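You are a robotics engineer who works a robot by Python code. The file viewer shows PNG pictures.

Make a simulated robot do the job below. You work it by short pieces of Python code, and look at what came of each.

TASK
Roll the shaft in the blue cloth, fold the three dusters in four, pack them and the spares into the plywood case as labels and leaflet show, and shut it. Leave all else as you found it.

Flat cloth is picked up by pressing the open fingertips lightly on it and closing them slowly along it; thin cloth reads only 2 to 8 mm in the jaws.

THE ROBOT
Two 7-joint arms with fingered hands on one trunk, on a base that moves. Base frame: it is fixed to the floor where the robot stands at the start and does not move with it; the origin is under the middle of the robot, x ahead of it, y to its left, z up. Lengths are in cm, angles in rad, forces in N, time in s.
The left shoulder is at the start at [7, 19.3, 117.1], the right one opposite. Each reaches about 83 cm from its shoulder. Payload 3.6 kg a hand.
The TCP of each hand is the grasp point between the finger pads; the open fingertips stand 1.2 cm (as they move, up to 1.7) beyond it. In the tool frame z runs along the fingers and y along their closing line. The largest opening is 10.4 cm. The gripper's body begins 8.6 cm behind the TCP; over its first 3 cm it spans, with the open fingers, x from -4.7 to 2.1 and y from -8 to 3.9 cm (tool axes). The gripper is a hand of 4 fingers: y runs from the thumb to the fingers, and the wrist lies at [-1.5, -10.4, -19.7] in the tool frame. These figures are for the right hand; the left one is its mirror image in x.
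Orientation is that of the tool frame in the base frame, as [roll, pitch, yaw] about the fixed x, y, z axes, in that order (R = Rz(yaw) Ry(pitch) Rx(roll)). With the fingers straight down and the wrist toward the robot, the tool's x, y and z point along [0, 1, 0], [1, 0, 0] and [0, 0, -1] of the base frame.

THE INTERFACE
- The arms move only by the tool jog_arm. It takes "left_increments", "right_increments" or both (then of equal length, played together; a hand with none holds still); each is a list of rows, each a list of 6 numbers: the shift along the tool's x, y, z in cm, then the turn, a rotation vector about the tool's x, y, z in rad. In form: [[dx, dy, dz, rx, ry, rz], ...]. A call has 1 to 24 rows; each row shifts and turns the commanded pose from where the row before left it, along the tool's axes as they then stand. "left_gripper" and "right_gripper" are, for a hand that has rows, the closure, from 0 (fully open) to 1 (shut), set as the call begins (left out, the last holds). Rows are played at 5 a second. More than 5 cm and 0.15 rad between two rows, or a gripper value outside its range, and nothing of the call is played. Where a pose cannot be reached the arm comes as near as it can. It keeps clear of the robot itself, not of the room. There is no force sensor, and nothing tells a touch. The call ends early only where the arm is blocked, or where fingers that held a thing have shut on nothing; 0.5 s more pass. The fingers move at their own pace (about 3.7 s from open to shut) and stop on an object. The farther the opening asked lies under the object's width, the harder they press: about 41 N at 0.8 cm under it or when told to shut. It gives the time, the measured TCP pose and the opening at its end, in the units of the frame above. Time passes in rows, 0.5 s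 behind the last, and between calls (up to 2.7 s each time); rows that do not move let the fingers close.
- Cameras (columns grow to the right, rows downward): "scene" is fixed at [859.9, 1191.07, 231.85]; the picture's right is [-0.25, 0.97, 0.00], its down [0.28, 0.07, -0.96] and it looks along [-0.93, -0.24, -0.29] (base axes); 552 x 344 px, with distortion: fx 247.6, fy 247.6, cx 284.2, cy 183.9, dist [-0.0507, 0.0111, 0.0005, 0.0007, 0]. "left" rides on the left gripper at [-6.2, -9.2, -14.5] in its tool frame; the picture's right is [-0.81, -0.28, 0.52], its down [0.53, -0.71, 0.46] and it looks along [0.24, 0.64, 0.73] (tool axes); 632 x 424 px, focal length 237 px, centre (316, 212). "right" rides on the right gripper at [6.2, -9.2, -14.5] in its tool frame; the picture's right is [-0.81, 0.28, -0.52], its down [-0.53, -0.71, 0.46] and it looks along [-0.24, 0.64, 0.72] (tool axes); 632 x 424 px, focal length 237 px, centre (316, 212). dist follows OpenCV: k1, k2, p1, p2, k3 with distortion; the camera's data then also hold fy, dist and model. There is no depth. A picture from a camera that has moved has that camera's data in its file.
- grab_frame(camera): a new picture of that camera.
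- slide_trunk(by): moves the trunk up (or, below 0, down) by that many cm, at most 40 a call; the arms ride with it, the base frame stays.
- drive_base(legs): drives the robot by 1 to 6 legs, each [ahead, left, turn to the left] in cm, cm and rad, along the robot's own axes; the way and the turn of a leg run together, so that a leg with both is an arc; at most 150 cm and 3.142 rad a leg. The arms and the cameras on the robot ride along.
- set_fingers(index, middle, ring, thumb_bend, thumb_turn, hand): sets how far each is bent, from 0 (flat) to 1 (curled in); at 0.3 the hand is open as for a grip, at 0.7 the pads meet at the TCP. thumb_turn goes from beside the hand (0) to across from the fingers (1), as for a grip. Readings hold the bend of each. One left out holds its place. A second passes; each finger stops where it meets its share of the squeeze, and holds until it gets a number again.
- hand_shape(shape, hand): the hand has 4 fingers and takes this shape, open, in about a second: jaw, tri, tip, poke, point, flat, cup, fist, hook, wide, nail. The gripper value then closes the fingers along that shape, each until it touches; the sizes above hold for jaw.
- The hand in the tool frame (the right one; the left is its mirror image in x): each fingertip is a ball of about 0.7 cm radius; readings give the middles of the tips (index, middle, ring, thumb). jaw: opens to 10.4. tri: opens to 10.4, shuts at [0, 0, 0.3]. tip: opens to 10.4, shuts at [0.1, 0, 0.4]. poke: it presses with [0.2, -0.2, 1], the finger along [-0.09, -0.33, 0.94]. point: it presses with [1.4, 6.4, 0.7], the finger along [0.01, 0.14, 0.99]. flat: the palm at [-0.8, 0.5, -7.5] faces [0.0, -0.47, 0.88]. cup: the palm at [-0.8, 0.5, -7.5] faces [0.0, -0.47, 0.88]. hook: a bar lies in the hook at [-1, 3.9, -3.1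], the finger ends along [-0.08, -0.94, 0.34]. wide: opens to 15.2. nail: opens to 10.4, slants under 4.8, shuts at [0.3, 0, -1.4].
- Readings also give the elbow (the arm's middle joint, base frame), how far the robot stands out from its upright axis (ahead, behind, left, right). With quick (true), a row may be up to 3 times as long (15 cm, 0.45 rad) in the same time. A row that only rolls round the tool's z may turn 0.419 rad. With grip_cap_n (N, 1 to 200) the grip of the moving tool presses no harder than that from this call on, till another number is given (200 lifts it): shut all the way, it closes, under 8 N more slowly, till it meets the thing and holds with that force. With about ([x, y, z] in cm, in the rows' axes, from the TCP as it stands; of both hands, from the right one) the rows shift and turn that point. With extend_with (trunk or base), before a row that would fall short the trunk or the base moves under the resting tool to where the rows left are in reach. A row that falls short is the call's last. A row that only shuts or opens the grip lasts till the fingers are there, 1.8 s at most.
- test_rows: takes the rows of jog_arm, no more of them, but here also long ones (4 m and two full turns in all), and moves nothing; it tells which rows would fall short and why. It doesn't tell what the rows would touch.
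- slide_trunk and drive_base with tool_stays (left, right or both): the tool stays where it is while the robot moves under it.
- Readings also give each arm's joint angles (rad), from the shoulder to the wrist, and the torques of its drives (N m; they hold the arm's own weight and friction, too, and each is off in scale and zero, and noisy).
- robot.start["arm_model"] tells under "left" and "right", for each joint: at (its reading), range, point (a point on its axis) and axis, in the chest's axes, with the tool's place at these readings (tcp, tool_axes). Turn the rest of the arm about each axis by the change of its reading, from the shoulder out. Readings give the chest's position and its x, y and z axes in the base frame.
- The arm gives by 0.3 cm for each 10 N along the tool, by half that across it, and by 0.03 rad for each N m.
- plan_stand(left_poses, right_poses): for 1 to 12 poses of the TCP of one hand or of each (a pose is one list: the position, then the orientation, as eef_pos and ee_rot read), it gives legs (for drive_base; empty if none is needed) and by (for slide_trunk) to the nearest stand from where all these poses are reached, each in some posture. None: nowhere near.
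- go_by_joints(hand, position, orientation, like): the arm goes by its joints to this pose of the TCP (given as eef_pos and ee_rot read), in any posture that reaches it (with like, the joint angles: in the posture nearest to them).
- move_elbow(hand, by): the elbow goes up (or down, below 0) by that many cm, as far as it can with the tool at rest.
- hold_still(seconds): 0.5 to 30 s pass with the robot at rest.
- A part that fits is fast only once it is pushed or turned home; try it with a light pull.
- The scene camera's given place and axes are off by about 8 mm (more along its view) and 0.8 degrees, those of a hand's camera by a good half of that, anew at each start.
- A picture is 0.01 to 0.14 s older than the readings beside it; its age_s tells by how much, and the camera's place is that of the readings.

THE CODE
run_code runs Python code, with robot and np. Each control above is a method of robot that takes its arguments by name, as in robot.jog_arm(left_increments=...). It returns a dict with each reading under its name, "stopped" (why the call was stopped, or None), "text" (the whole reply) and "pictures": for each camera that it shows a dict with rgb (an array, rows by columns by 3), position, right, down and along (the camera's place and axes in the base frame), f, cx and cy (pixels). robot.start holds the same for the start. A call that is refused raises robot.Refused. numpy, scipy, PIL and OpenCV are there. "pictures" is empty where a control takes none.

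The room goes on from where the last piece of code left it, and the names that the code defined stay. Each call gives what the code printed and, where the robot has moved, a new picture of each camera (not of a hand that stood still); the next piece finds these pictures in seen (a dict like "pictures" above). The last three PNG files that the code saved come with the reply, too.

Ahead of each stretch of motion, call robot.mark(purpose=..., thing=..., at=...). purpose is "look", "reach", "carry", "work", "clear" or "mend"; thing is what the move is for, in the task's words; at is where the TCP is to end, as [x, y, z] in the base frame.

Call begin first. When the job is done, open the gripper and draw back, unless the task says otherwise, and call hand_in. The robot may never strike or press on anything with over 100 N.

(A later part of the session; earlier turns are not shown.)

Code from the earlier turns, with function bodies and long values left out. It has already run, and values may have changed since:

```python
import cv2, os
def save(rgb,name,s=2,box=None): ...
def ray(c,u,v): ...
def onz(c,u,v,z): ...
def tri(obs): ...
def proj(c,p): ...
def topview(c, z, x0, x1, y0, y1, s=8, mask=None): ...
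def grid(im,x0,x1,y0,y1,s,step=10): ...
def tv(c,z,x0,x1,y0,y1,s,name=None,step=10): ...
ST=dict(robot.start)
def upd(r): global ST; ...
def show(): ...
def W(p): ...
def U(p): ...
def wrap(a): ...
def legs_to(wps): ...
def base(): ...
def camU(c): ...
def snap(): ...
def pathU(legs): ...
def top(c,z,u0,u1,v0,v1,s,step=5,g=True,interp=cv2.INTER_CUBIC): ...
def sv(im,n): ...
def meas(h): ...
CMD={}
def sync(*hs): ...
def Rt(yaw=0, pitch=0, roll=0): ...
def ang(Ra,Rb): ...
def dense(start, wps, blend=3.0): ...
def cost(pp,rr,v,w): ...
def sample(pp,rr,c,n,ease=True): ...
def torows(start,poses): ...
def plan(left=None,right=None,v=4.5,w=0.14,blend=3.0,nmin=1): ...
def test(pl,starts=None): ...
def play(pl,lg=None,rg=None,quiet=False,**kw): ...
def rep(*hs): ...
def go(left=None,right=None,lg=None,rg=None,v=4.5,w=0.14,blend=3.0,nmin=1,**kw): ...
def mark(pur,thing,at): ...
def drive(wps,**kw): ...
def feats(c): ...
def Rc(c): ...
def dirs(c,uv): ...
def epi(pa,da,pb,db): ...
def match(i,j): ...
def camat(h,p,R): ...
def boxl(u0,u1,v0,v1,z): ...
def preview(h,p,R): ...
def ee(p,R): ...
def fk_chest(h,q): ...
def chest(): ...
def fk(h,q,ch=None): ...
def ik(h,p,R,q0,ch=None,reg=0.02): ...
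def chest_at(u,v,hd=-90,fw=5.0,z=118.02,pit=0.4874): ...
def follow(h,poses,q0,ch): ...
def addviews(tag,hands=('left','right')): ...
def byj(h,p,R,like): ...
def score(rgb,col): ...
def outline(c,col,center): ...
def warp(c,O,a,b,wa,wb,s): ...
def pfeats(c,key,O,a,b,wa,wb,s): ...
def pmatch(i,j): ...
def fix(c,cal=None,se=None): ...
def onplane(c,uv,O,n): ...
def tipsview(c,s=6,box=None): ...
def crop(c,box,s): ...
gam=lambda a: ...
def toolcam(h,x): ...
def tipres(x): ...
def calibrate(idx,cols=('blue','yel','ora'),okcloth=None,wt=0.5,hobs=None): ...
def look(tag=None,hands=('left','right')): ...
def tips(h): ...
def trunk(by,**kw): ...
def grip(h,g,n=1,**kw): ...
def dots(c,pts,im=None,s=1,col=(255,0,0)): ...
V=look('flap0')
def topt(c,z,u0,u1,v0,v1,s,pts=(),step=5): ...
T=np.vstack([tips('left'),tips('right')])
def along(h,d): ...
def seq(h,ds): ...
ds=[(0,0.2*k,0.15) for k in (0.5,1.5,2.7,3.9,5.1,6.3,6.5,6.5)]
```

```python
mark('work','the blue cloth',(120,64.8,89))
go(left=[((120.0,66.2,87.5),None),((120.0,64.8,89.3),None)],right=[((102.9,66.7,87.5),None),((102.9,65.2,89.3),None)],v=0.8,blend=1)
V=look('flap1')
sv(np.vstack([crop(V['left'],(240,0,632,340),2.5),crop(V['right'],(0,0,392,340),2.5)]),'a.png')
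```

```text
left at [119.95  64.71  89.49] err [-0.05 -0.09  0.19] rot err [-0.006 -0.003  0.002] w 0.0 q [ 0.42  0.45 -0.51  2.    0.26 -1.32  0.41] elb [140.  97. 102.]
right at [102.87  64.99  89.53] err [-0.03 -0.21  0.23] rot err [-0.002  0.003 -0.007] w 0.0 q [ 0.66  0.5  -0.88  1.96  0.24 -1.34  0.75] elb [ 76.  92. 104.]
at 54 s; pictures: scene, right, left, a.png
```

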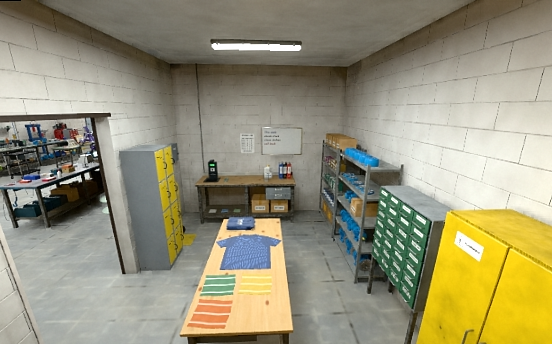

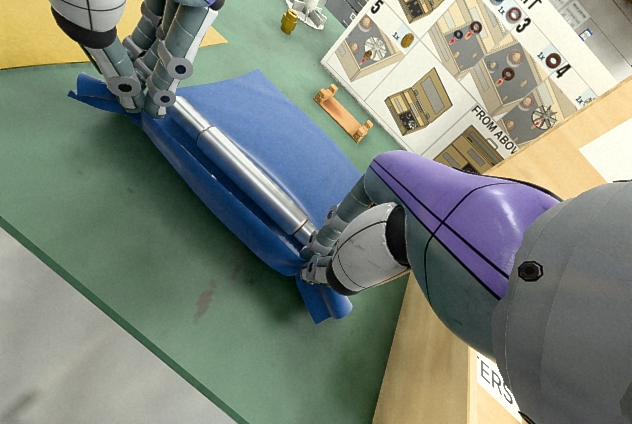

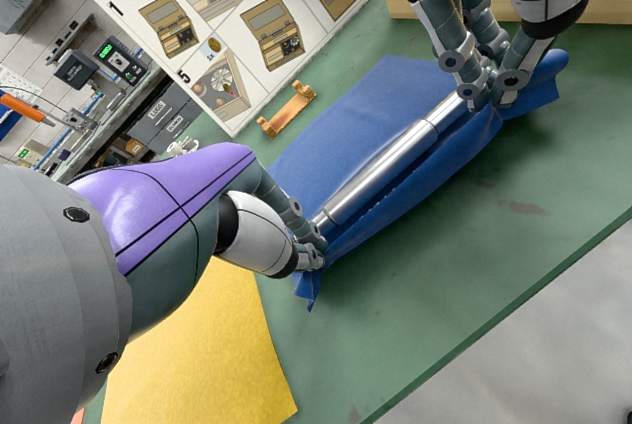

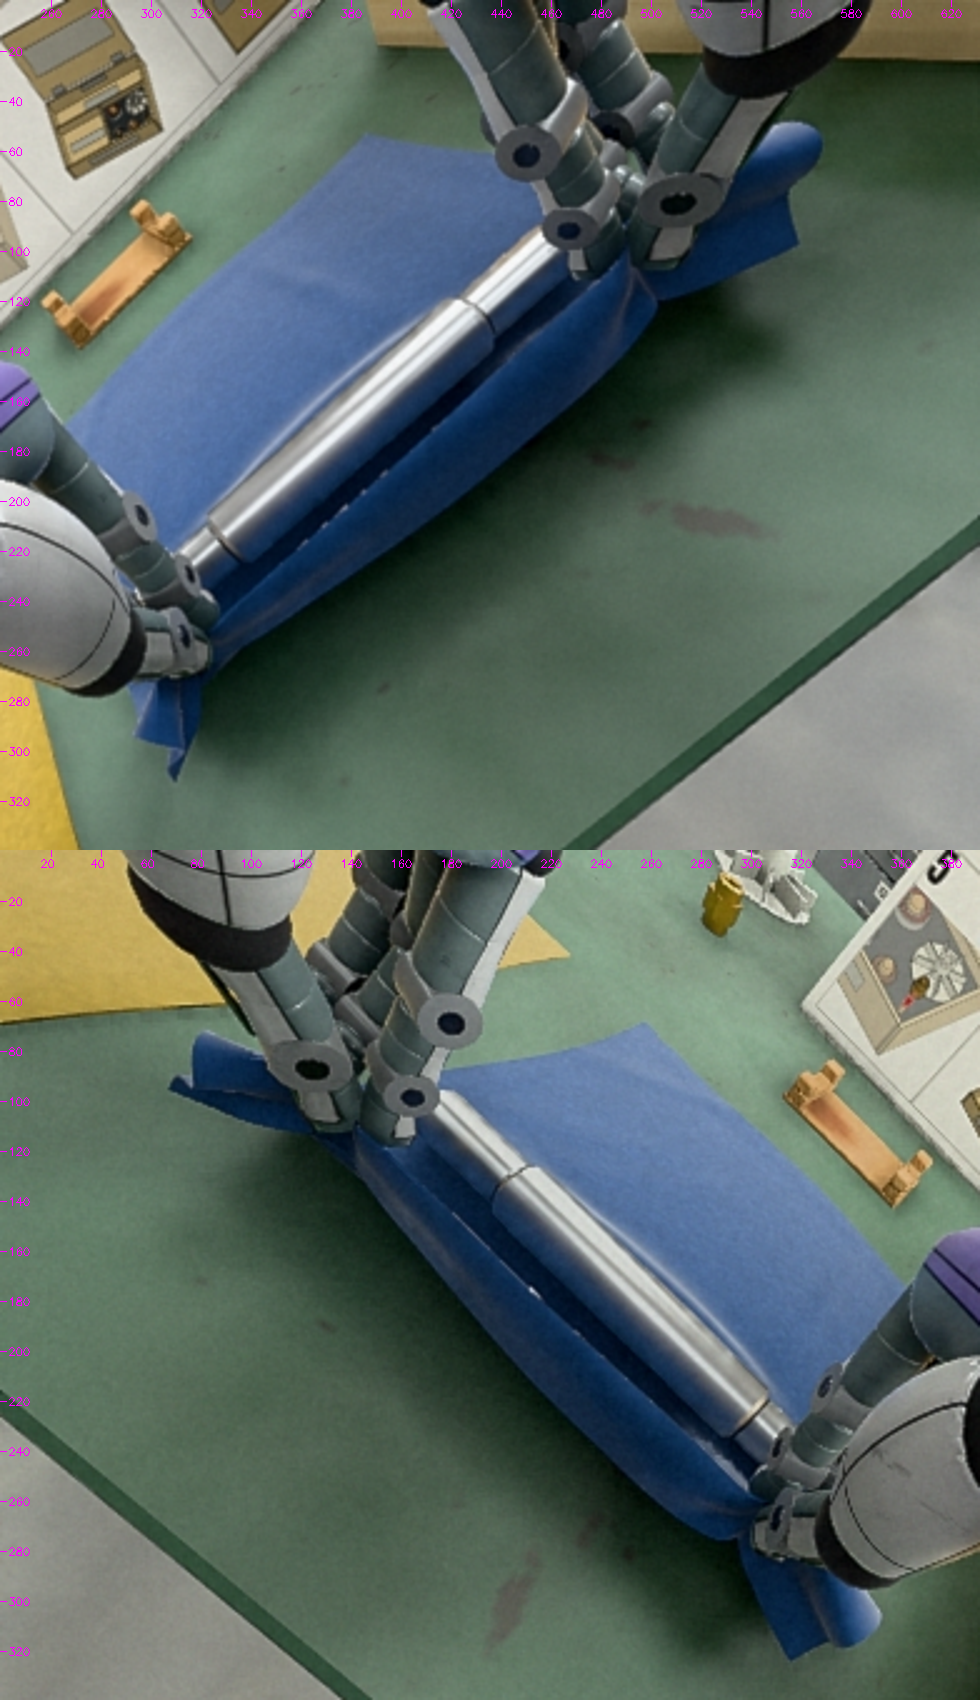

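```python
print(tri([(V['left'],430.5,126),(V['right'],299.5,225.5)]),tri([(V['left'],330,215),(V['right'],204,134.5)]))
print(onz(V['left'],385.5,53.5,85.1),onz(V['right'],257.5,69,85.1))
sv(np.hstack([topt(V['left'],85.1,93,130,37,77,18),topt(V['right'],85.1,93,130,37,77,18)]),'a.png')
```

```text
(array([105.24,  61.55,  86.91]), [0.07, 0.07]) (array([117.08,  61.08,  86.8 ]), [0.02, 0.02])
[96.86904545 45.3119917  85.1       ] [123.64684667  44.50862866  85.1       ]
at 54 s; pictures: a.png
```

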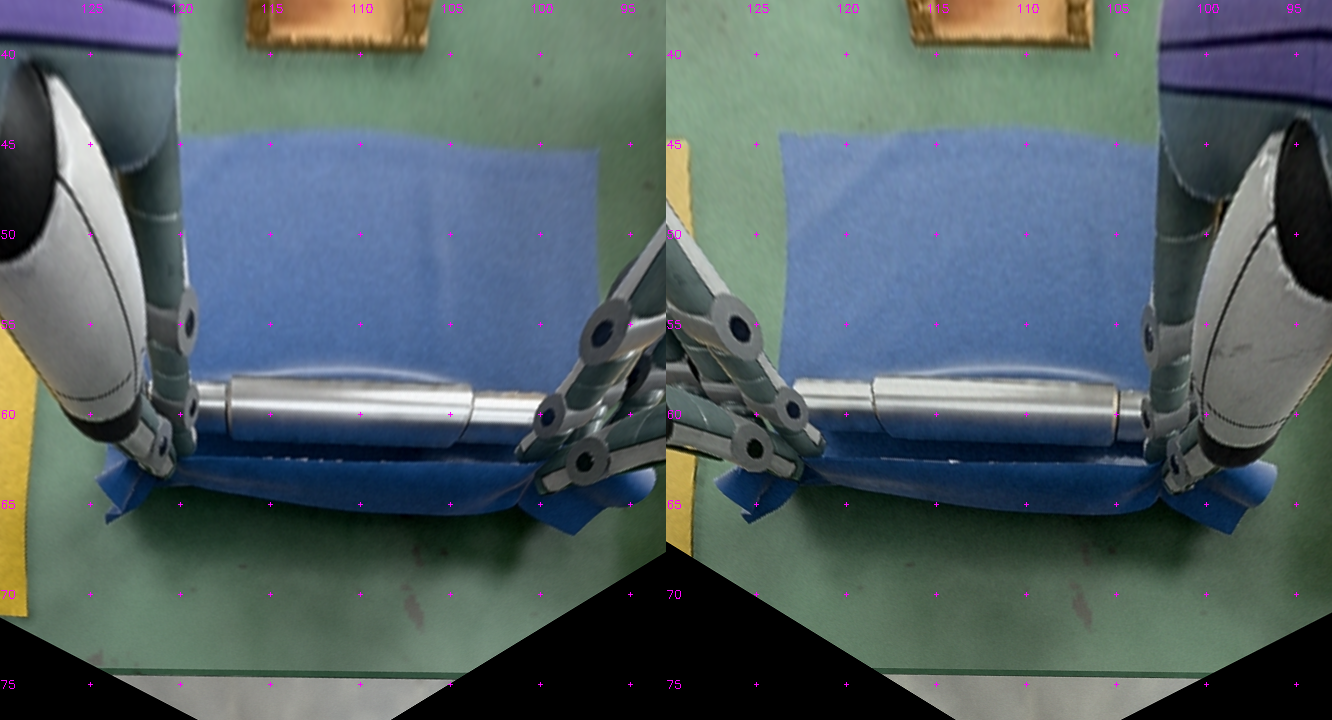

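```python
mark('work','the blue cloth',(119.8,55.2,87.3))
def flapw(u,dv,yaw): return [((u,62.5+dv,89.6),Rt(yaw,-3)),((u,59.5+dv,89.5),Rt(yaw,-8)),((u,56.8+dv,88.6),Rt(yaw,-14)),((u,55.2+dv,87.2),Rt(yaw,-18))]
pl=plan(left=flapw(119.8,0,-14),right=flapw(102.7,0.5,14),v=0.9,blend=2); print(test(pl))
play(pl)
V=look('flap2')
sv(np.vstack([crop(V['left'],(240,0,632,340),2.5),crop(V['right'],(0,0,392,340),2.5)]),'a.png')
```

```text
every row is in reach
left fingertips at the last pose, as now bent (base frame): [[94.6, 90.9, 86.8], [96.5, 91.5, 87.1], [98.0, 91.4, 87.4], [95.3, 91.7, 87.2]]
right fingertips at the last pose, as now bent (base frame): [[79.5, 86.2, 86.9], [78.1, 85.5, 87.0], [76.6, 84.4, 87.3], [78.4, 86.7, 87.3]]
left at [119.75  55.17  87.37] err [-0.05 -0.03  0.17] rot err [-0.001  0.003 -0.002] w 0.0 q [ 0.88  0.23 -0.56  1.28  0.44 -1.43  0.2 ] elb [133.  85. 106.]
right at [102.71  55.51  87.43] err [ 0.01 -0.19  0.23] rot err [-0.007  0.004  0.   ] w 0.0 q [ 1.    0.24 -0.85  1.24  0.56 -1.37  0.43] elb [ 84.  83. 109.]
at 58 s; pictures: scene, right, left, a.png
```

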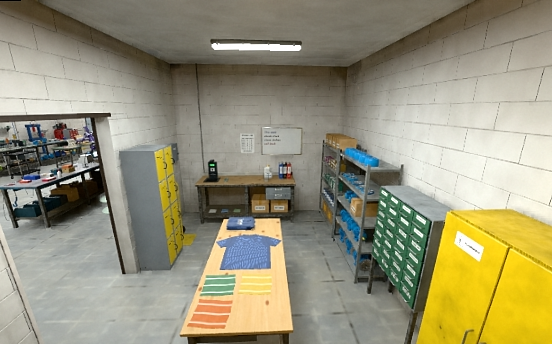

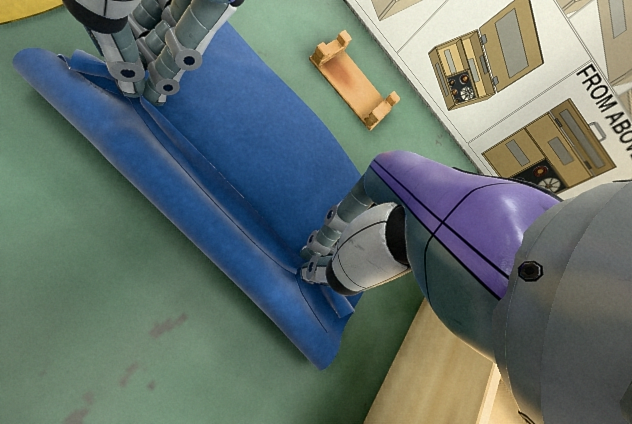

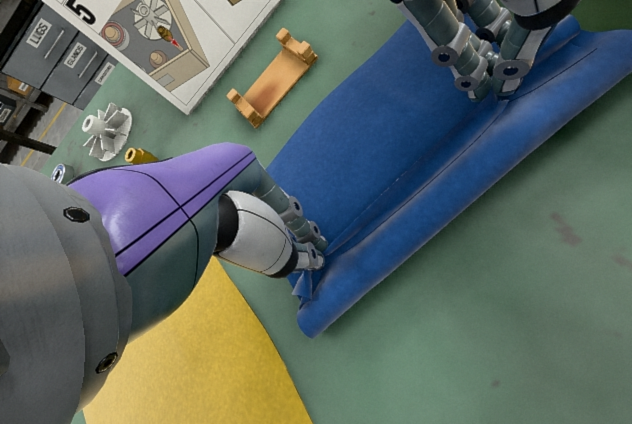

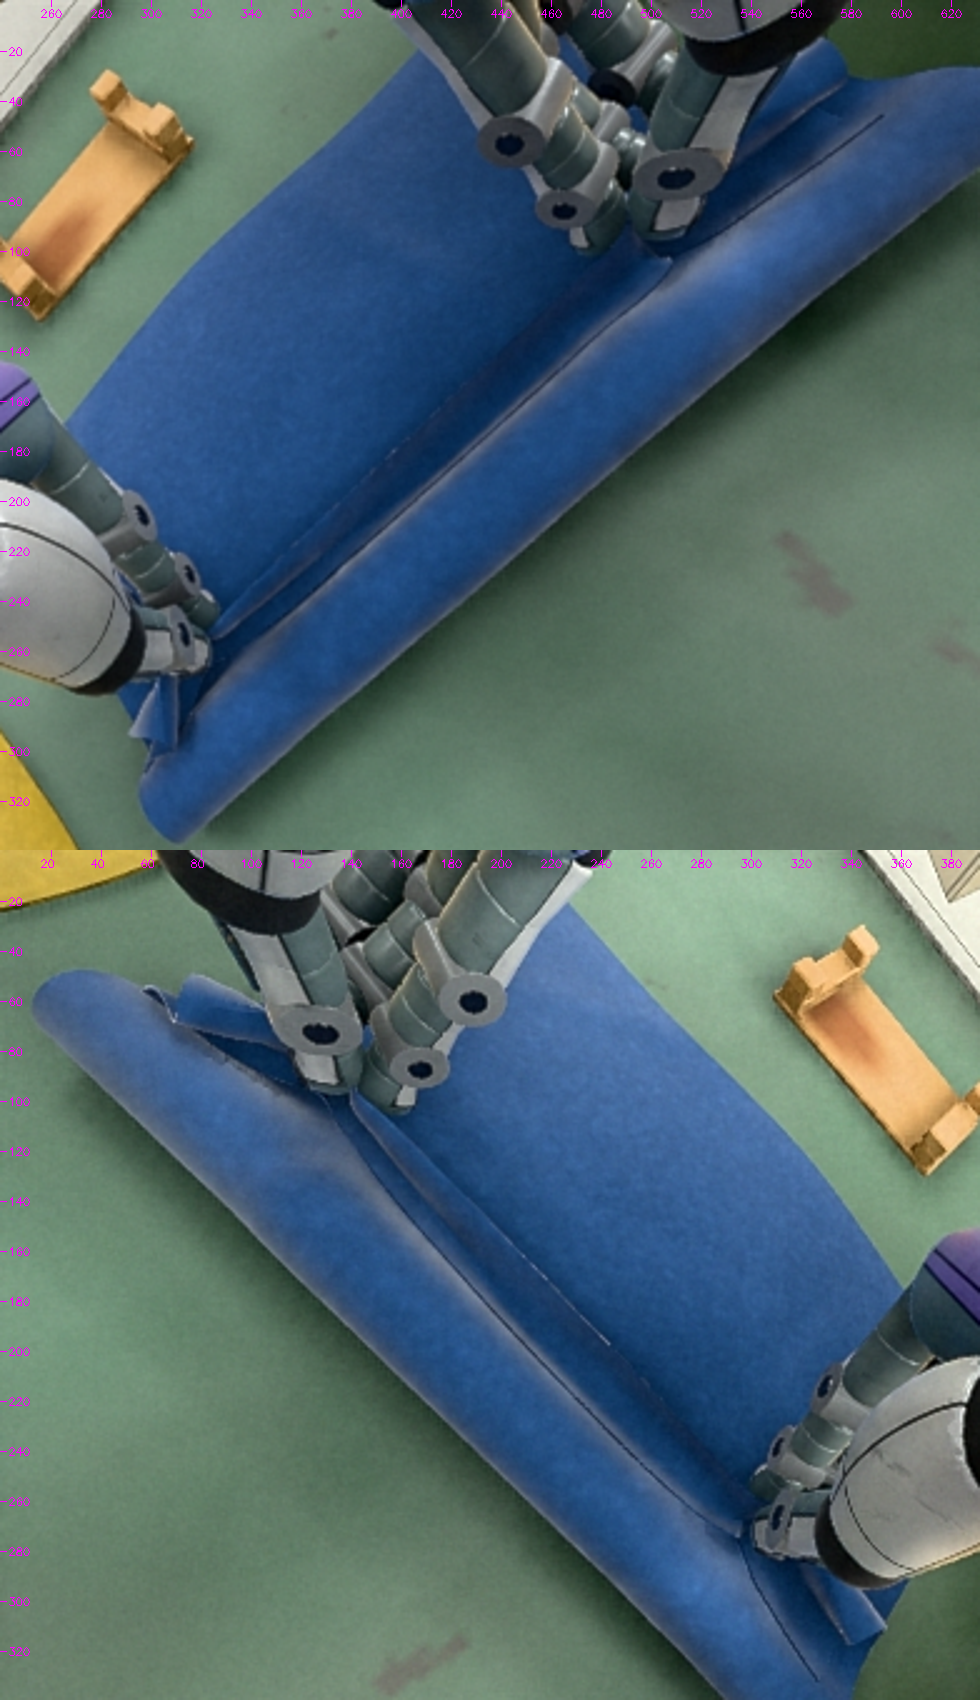

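```python
mark('clear','the blue cloth',(121,56,94))
def rel(h,wz):
    p,R=CMD[h]; return [(p+R@np.array([0,0.25*k,0]),R) for k in (1,2,3,4)]
play({'left':rel('left',0),'right':rel('right',0)},lg=0.78,rg=0.78,quiet=True)
go(left=[((120,54.2,90),Rt(-14,-14)),((122,58,95),Rt(-14,0))],right=[((102.7,54.7,90),Rt(14,-14)),((100,58,97),Rt(14,0))],v=2.5,blend=2)
V=look('flap3')
sv(np.vstack([crop(V['left'],(240,84,632,424),2.5),crop(V['right'],(0,84,392,424),2.5)]),'a.png')
sv(np.hstack([topt(V['left'],85.1,93,130,37,77,18),topt(V['right'],85.1,93,130,37,77,18)]),'b.png')
```

```text
left at [121.98  57.93  95.17] err [-0.02 -0.07  0.17] rot err [-0.004 -0.001 -0.003] w 2.52 q [ 0.66  0.44 -0.46  1.85  0.42 -1.41  0.32] elb [140.  91. 104.]
right at [99.99 57.9  97.22] err [-0.01 -0.1   0.22] rot err [-0.003  0.004 -0.005] w 2.29 q [ 0.88  0.5  -0.78  1.85  0.47 -1.41  0.61] elb [ 76.  87. 108.]
at 62 s; pictures: scene, right, left, a.png, b.png
```

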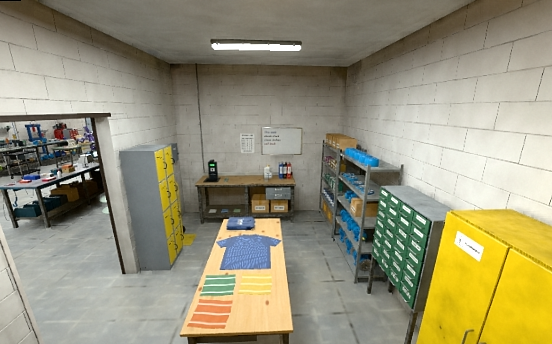

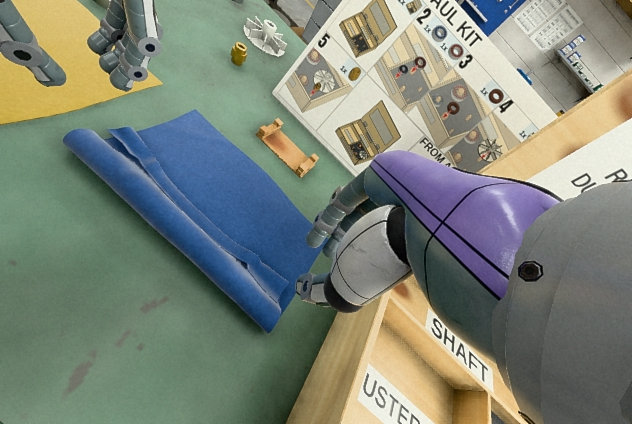

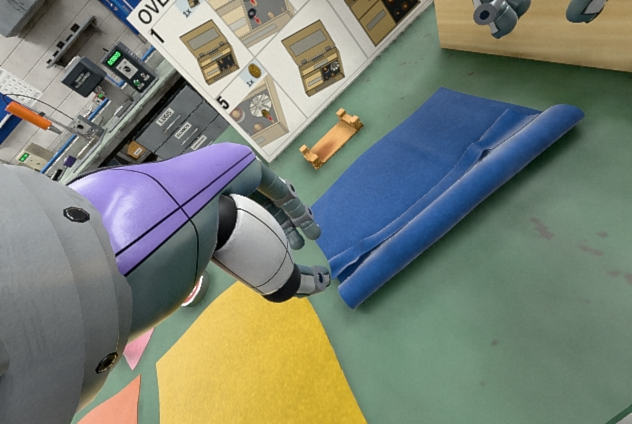

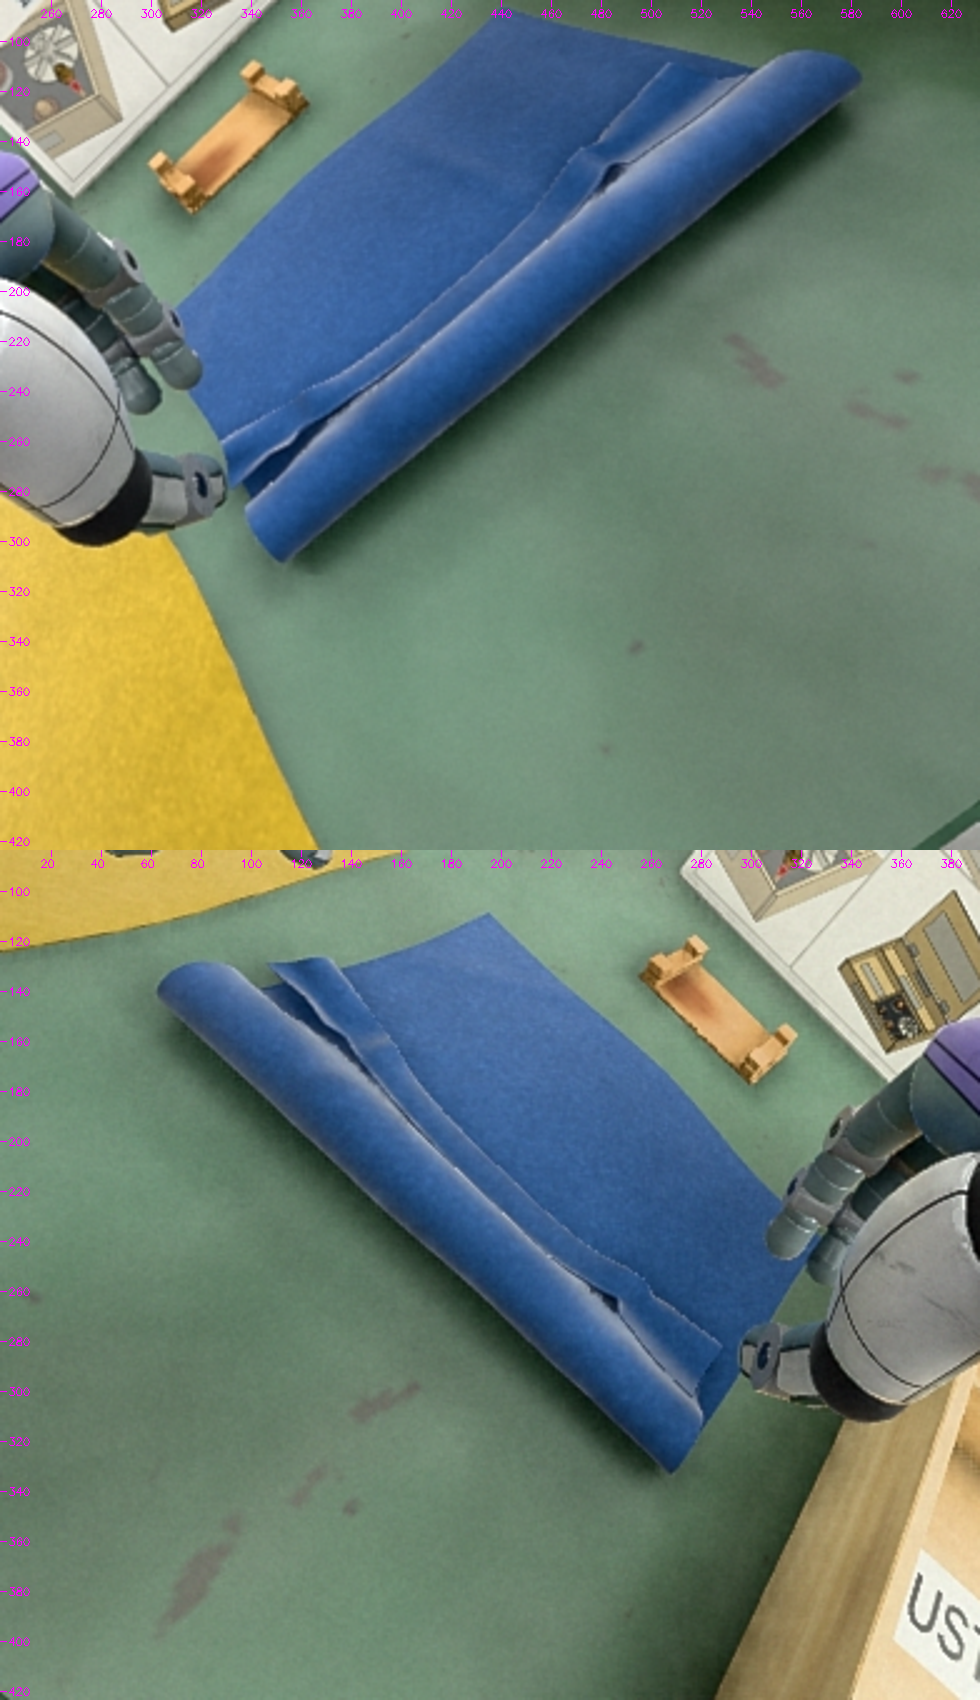

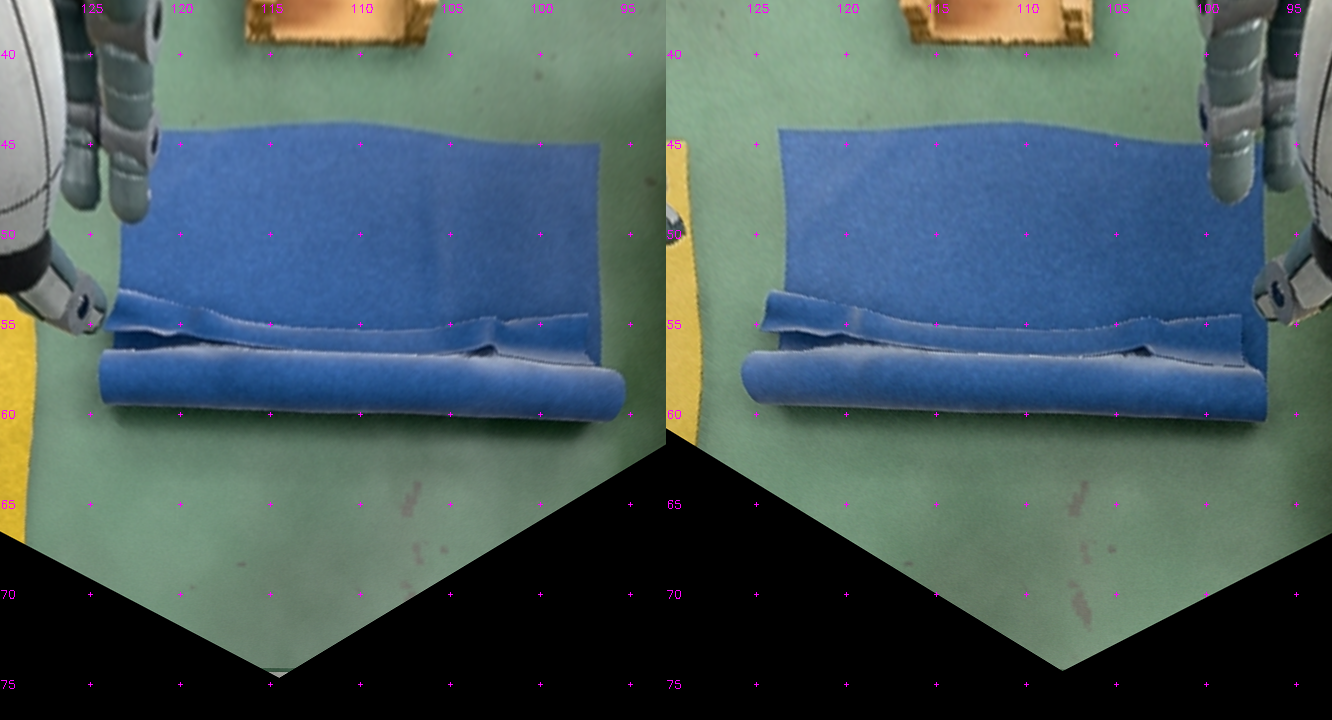

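```python
mark('reach','the shaft in the blue cloth',(111,64,88))
r=upd(robot.hand_shape(shape='flat',hand='left')); print(ST['left_fingertips'],ST['left_bend'])
ft=np.array(ST['left_fingertips'])
for pit in (13,18,23):
    R=Rt(-1.7,pit); print(pit,(ft@R.T).round(2).tolist(),(R@[0.8,0.5,-7.5]).round(2),(R@[1.5,-10.4,-19.7]).round(1),(R@[-6.2,-9.2,-14.5]).round(1))
print(test(plan(left=[((111,66,90),Rt(-2,18)),((111,66,85),Rt(-2,18)),((111,51,85),Rt(-2,18))])))
```

```text
[[-1.07, 9.31, -2.09], [1.15, 10.33, -1.76], [3.25, 9.65, -2.07], [-4.37, 5.43, -4.54]] [0.03, 0.01, 0.01, 0.33, 0.15]
13 [[-1.32, -8.57, 4.13], [0.86, -9.7, 4.04], [2.98, -9.03, 4.19], [-4.49, -4.14, 5.65]] [0.84 1.18 7.42] [ 1.9 14.5 16.9] [-5.8 12.4 12.1]
18 [[-1.31, -8.17, 4.86], [0.87, -9.31, 4.87], [3.0, -8.63, 4.95], [-4.48, -3.63, 6.0]] [0.85 1.82 7.29] [ 2.  15.9 15.5] [-5.8 13.4 10.9]
23 [[-1.3, -7.72, 5.56], [0.89, -8.85, 5.66], [3.01, -8.17, 5.68], [-4.46, -3.09, 6.3]] [0.87 2.45 7.1 ] [ 2.  17.2 14.1] [-5.8 14.3  9.8]
every row is in reach
left fingertips at the last pose, as now bent (base frame): [[89.7, 76.2, 90.1], [92.1, 75.7, 90.0], [94.0, 77.2, 90.1], [85.2, 79.4, 91.2]]
at 62 s; pictures: scene, left
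```

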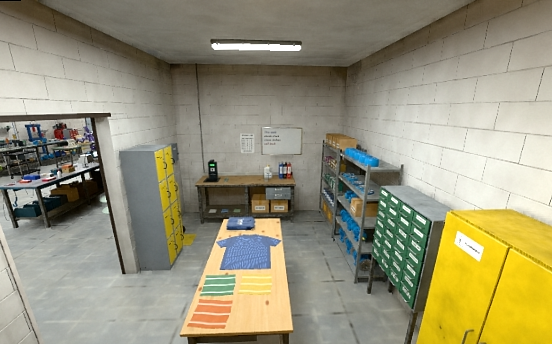

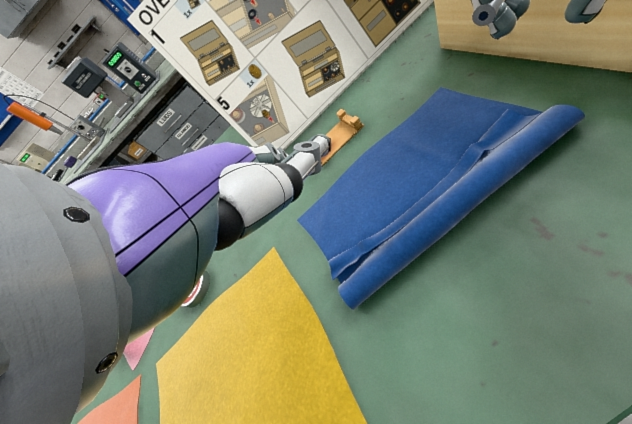

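```python
pl=plan(left=[((116,64,90),Rt(-6,14)),((110.3,67,84.8),Rt(-2,22))],right=[((94,56,98),Rt(40,22))],blend=5)
t=test(pl); print(t)
if t.startswith('every'):
    play(pl); print(ST['left_fingertips'],ST['left_bend']); print(tips('left').round(2))
    V=look('flat0'); sv(crop(V['right'],(0,60,360,400),3),'a.png')
```

```text
every row is in reach
left fingertips at the last pose, as now bent (base frame): [[83.7, 91.4, 90.4], [86.2, 90.9, 90.4], [88.0, 92.4, 90.5], [79.3, 94.7, 91.3]]
right fingertips at the last pose, as now bent (base frame): [[72.6, 83.0, 98.5], [71.6, 81.5, 98.5], [70.7, 80.1, 98.9], [69.2, 84.3, 97.2]]
left at [110.27  67.    84.94] err [-0.03 -0.    0.14] rot err [ 0.    -0.    -0.002] w 0.0 q [ 0.17  0.2  -0.73  1.88 -0.64 -0.97  0.92] elb [132. 105.  98.]
right at [93.93 55.85 98.19] err [-0.07 -0.15  0.19] rot err [-0.003  0.004 -0.002] w 2.29 q [ 0.75  0.85 -0.71  1.79  1.08 -0.64 -0.12] elb [ 67.  93. 112.]
[[-1.13, 9.68, -2.54], [1.1, 10.63, -2.03], [3.31, 9.91, -2.38], [-4.05, 5.67, -4.65]] [0.0, 0.0, 0.0, 0.32, 0.0]
[[108.85  59.02  90.92]
 [111.04  57.87  90.8 ]
 [113.27  58.58  90.86]
 [106.09  63.63  91.37]]
at 64 s; pictures: scene, right, left, a.png
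```

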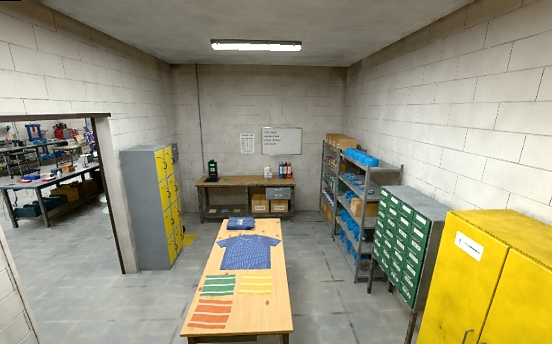

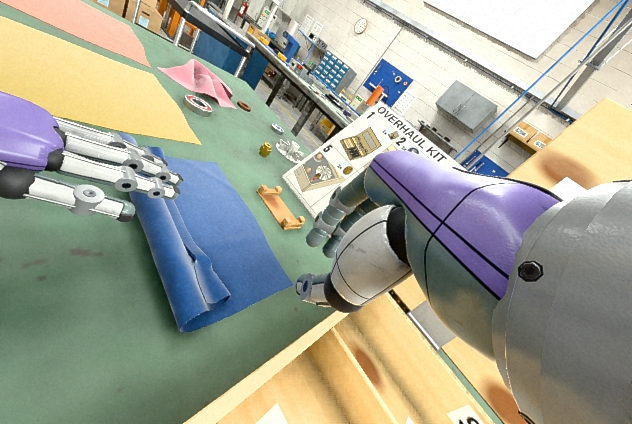

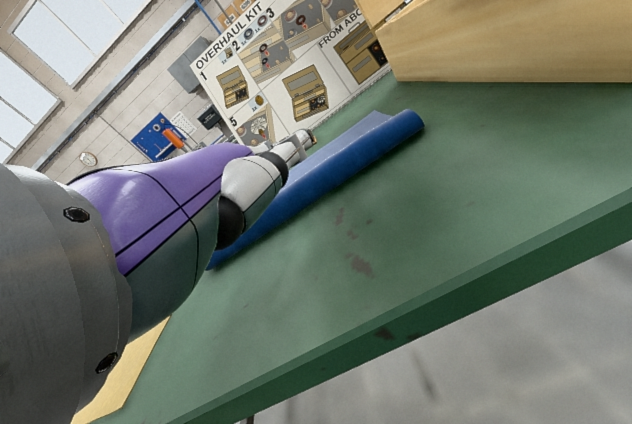

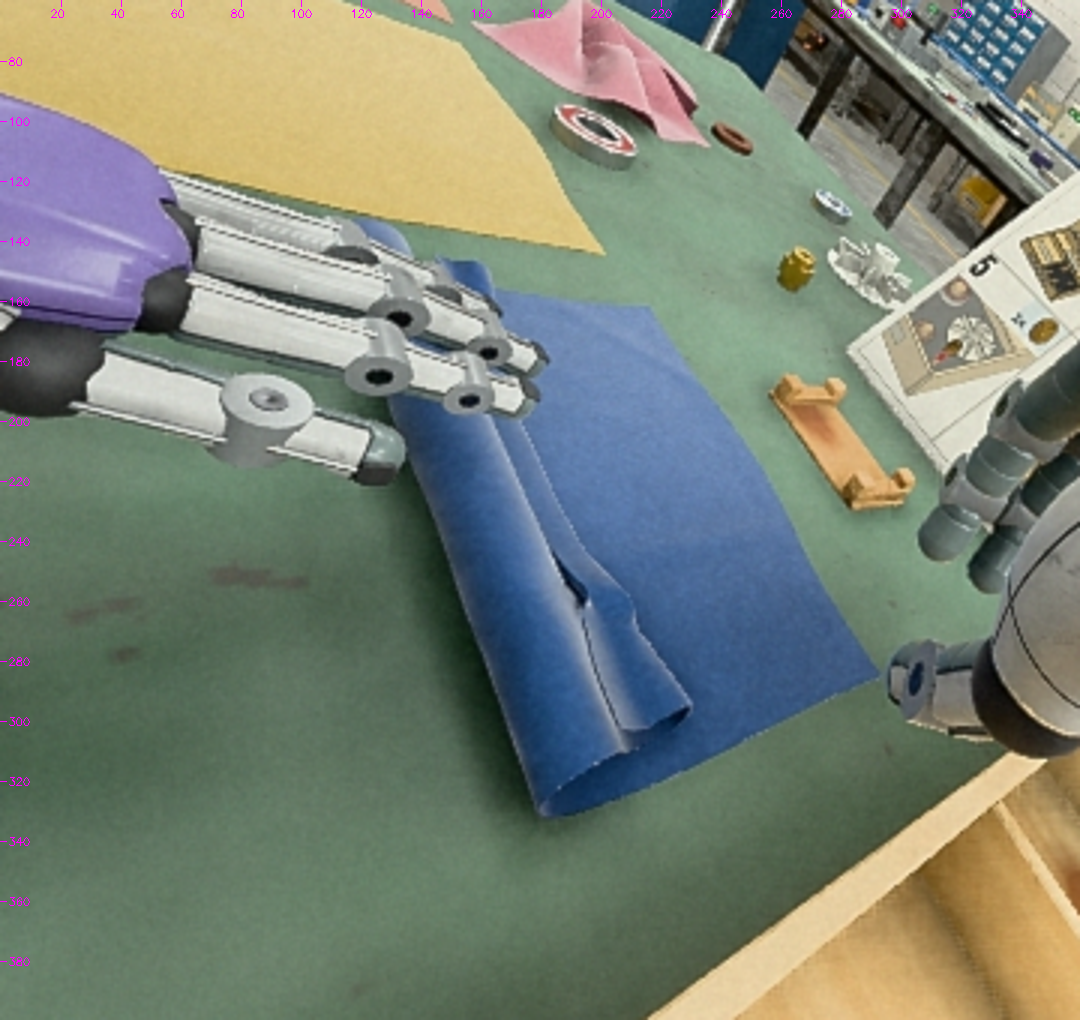

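```python
def onu(c,a,b,u):
    o,d=ray(c,a,b); return (o+d*(u-o[0])/d[0]).round(2)
c=V['right']
for n,a,b,u in [('tip',173,191,108.85),('DIP',156,193,108.1),('PIP',126,185,108.1),('MCP',55,161,109.3),('thumb',126,211,106.09),('thIP',88,201,106.3)]: print(n,onu(c,a,b,u))
print(onu(c,180,331,97.3),onu(c,195,316,97.3),onu(c,208,309,97.3),onu(c,230,296,97.5))
print(tri([(V['left'],406,110),(c,208,309)]),tri([(V['left'],378,113),(c,230,295)]))
sv(crop(V['left'],(190,80,450,290),5),'a.png')
```

```text
tip [108.85  58.66  91.2 ]
DIP [108.1   60.51  91.56]
PIP [108.1   62.94  92.37]
MCP [109.3   66.85  93.22]
thumb [106.09  63.22  91.37]
thIP [106.3   65.56  92.28]
[97.3  60.08 84.82] [97.3  59.54 87.06] [97.3  58.51 87.5 ] [97.5  56.39 88.06]
(array([97.29, 58.34, 86.9 ]), [0.24, 0.24]) (array([98.38, 55.34, 87.  ]), [0.39, 0.39])
at 64 s; pictures: a.png
```

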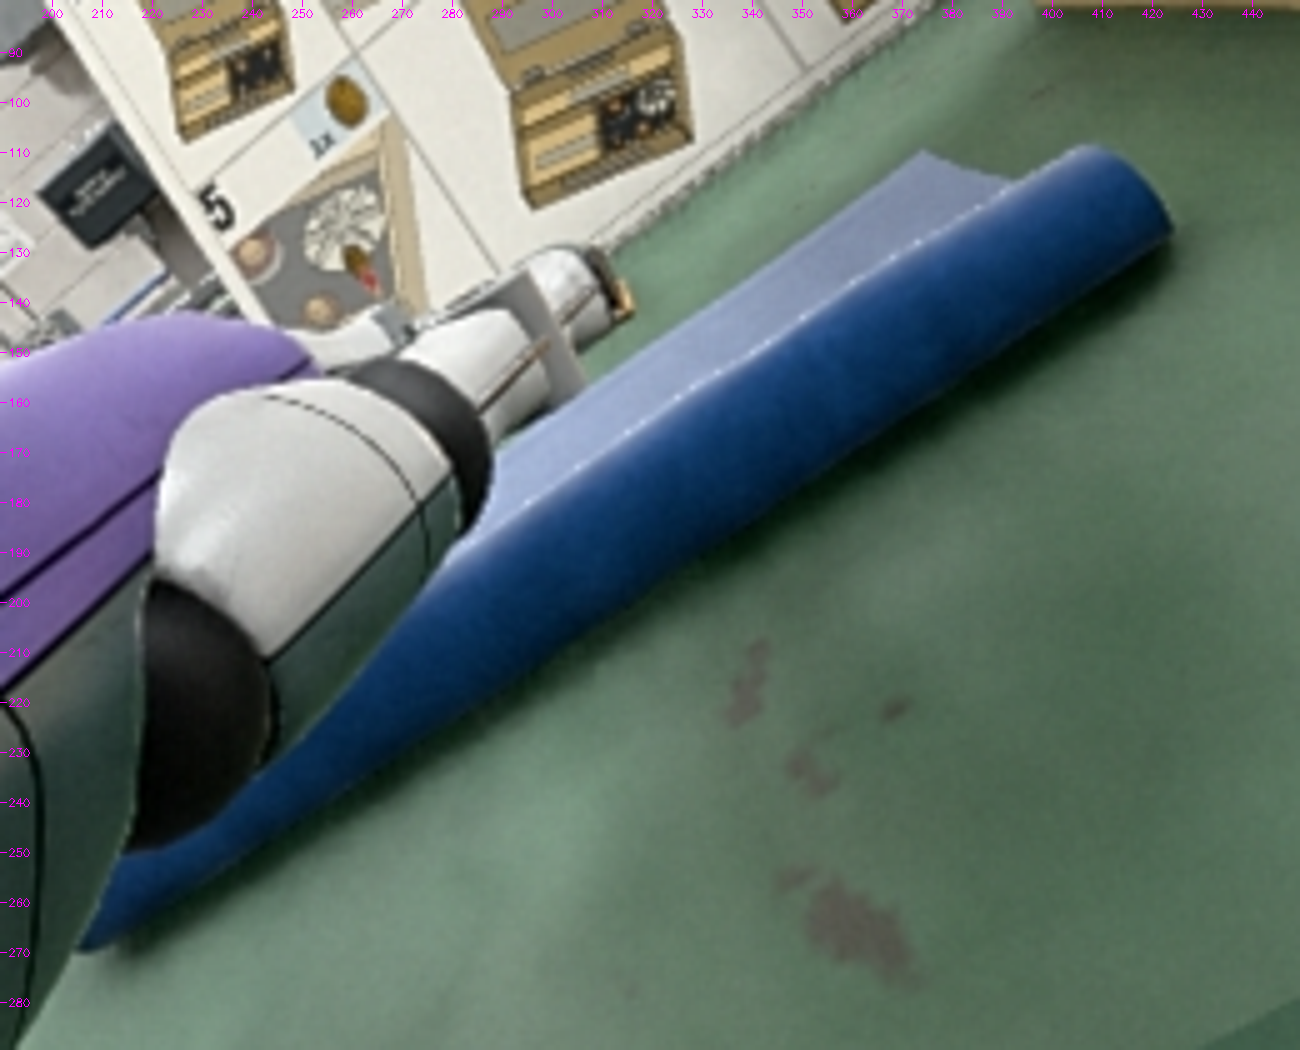

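```python
r=upd(robot.set_fingers(thumb_bend=0.0,thumb_turn=0.0,hand='left')); print(ST['left_fingertips'],ST['left_bend']); print(tips('left').round(2))
V=look('flat1'); sv(crop(V['right'],(0,60,360,400),3),'a.png')
```

```text
[[-1.13, 9.68, -2.54], [1.1, 10.63, -2.03], [3.31, 9.91, -2.38], [-10.74, -1.99, -7.57]] [0.0, 0.0, 0.0, 0.33, 0.08]
[[108.85  59.03  90.92]
 [111.04  57.87  90.8 ]
 [113.28  58.58  90.86]
 [ 99.74  72.09  91.22]]
at 66 s; pictures: scene, left, a.png
```

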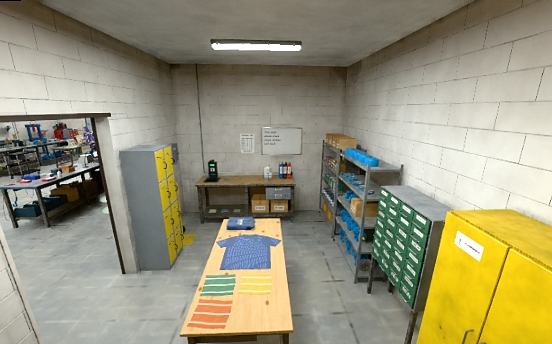

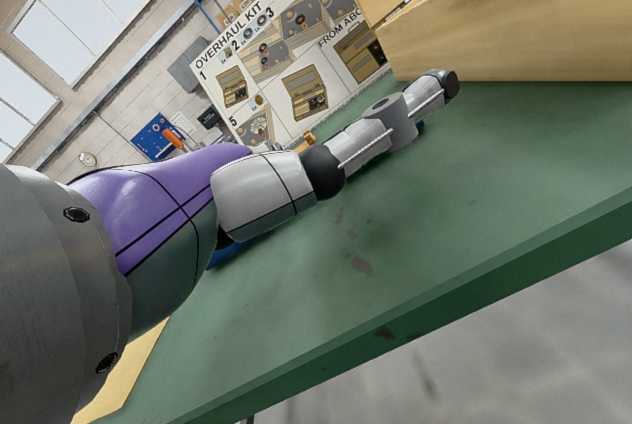

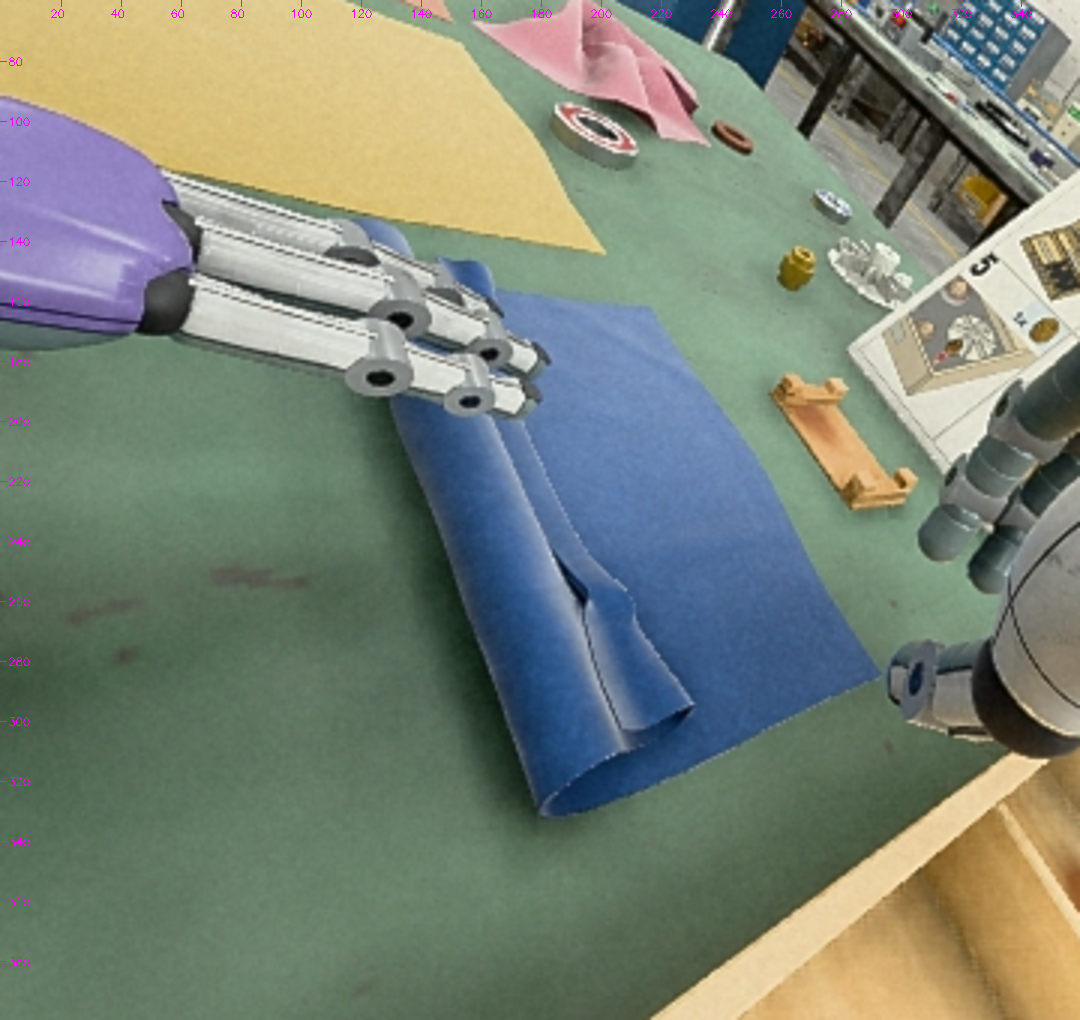

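```python
mark('work','the shaft in the blue cloth',(110.5,66.6,81.9))
go(left=[((110.5,66.6,81.9),None)],v=0.8); print(ST['left_fingertips'],ST['left_bend'],ST['left_joint torques']); print(tips('left').round(2))
V=look('flat2'); sv(crop(V['right'],(0,60,360,400),3),'a.png')
```

```text
left at [110.49  66.51  82.15] err [-0.01 -0.09  0.25] rot err [-0.006 -0.002 -0.003] w 16.82 q [ 0.21  0.23 -0.78  1.77 -0.68 -0.92  1.05] elb [133. 104.  98.]
[[-1.19, 9.84, -2.68], [1.1, 10.63, -2.03], [3.35, 9.8, -2.43], [-10.74, -4.54, -8.92]] [0.0, 0.0, 0.0, 0.03, 0.0] [4.36, -1.83, 1.26, 5.13, -0.31, 0.26, 0.15]
[[108.99  58.48  88.36]
 [111.24  57.41  88.07]
 [113.52  58.25  88.13]
 [100.03  74.5   88.66]]
at 68 s; pictures: scene, left, a.png
```

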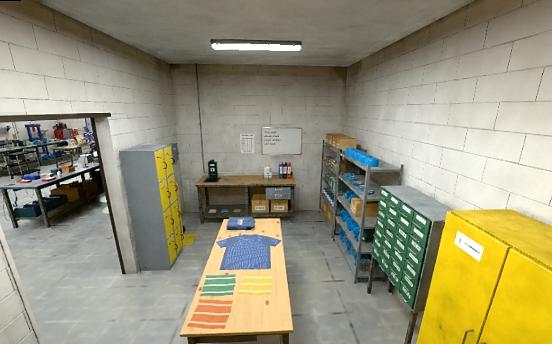

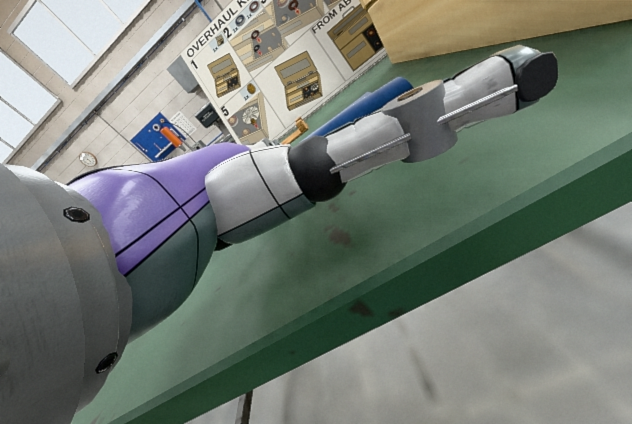

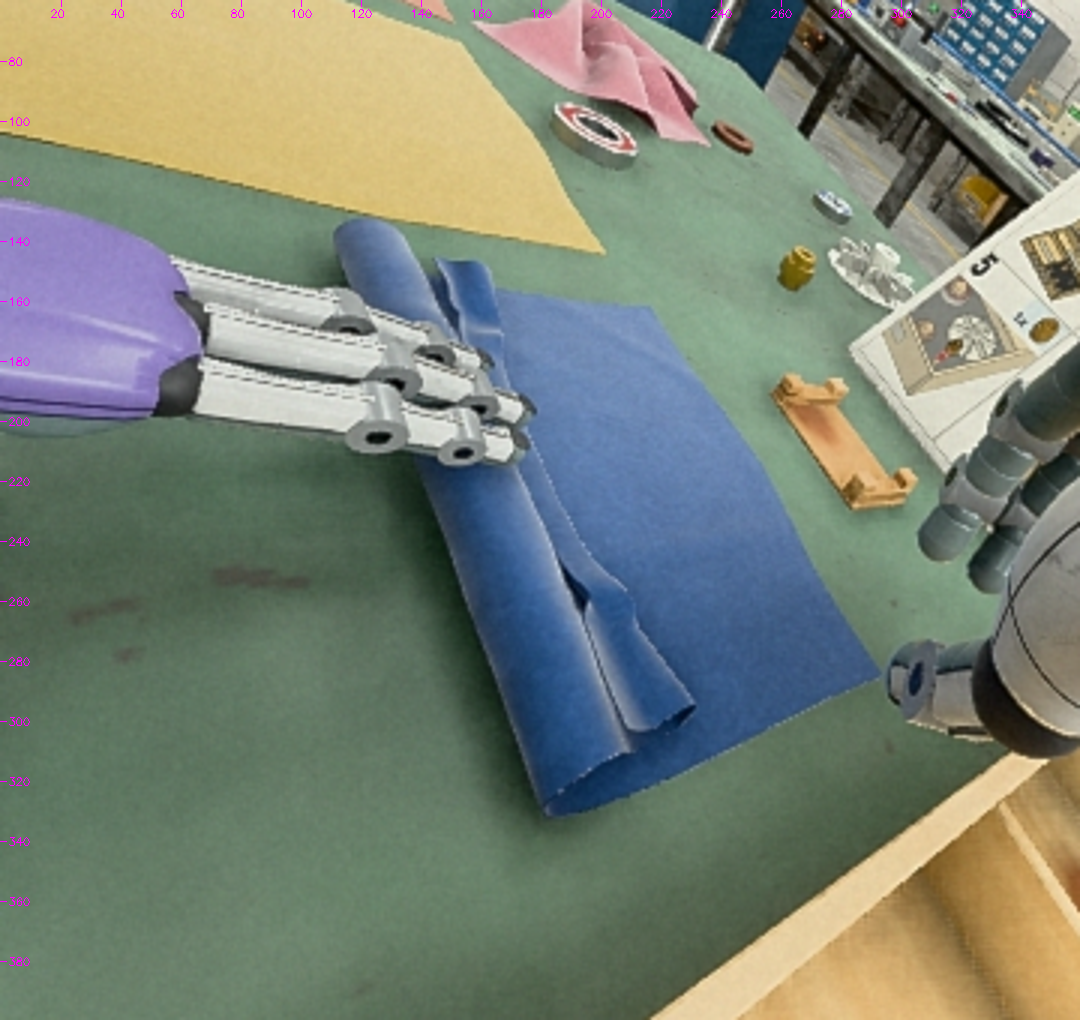

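```python
mark('work','the shaft in the blue cloth',(110.25,58.6,81.0))
go(left=[((110.47,66.0,81.65),None),((110.25,58.6,81.0),None)],v=0.7,blend=0.3); print(ST['left_fingertips'],ST['left_bend'],ST['left_joint torques']); print(tips('left').round(2))
V=look('flat3'); sv(crop(V['right'],(0,60,360,400),3),'a.png')
```

```text
left at [110.24  58.5   81.17] err [-0.01 -0.1   0.17] rot err [ 0.001 -0.002 -0.003] w 16.79 q [ 0.42  0.16 -0.75  1.5  -0.58 -0.83  1.03] elb [131.  98.  99.]
[[-1.18, 9.71, -2.47], [1.1, 10.63, -2.03], [3.32, 9.88, -2.51], [-10.68, -4.53, -8.93]] [0.0, 0.0, 0.0, 0.03, 0.0] [8.86, -2.79, 2.05, 6.19, -0.49, 0.58, 0.08]
[[108.75  50.46  87.08]
 [110.99  49.36  87.02]
 [113.24  50.15  87.19]
 [ 99.84  66.43  87.74]]
at 71 s; pictures: scene, left, a.png
```

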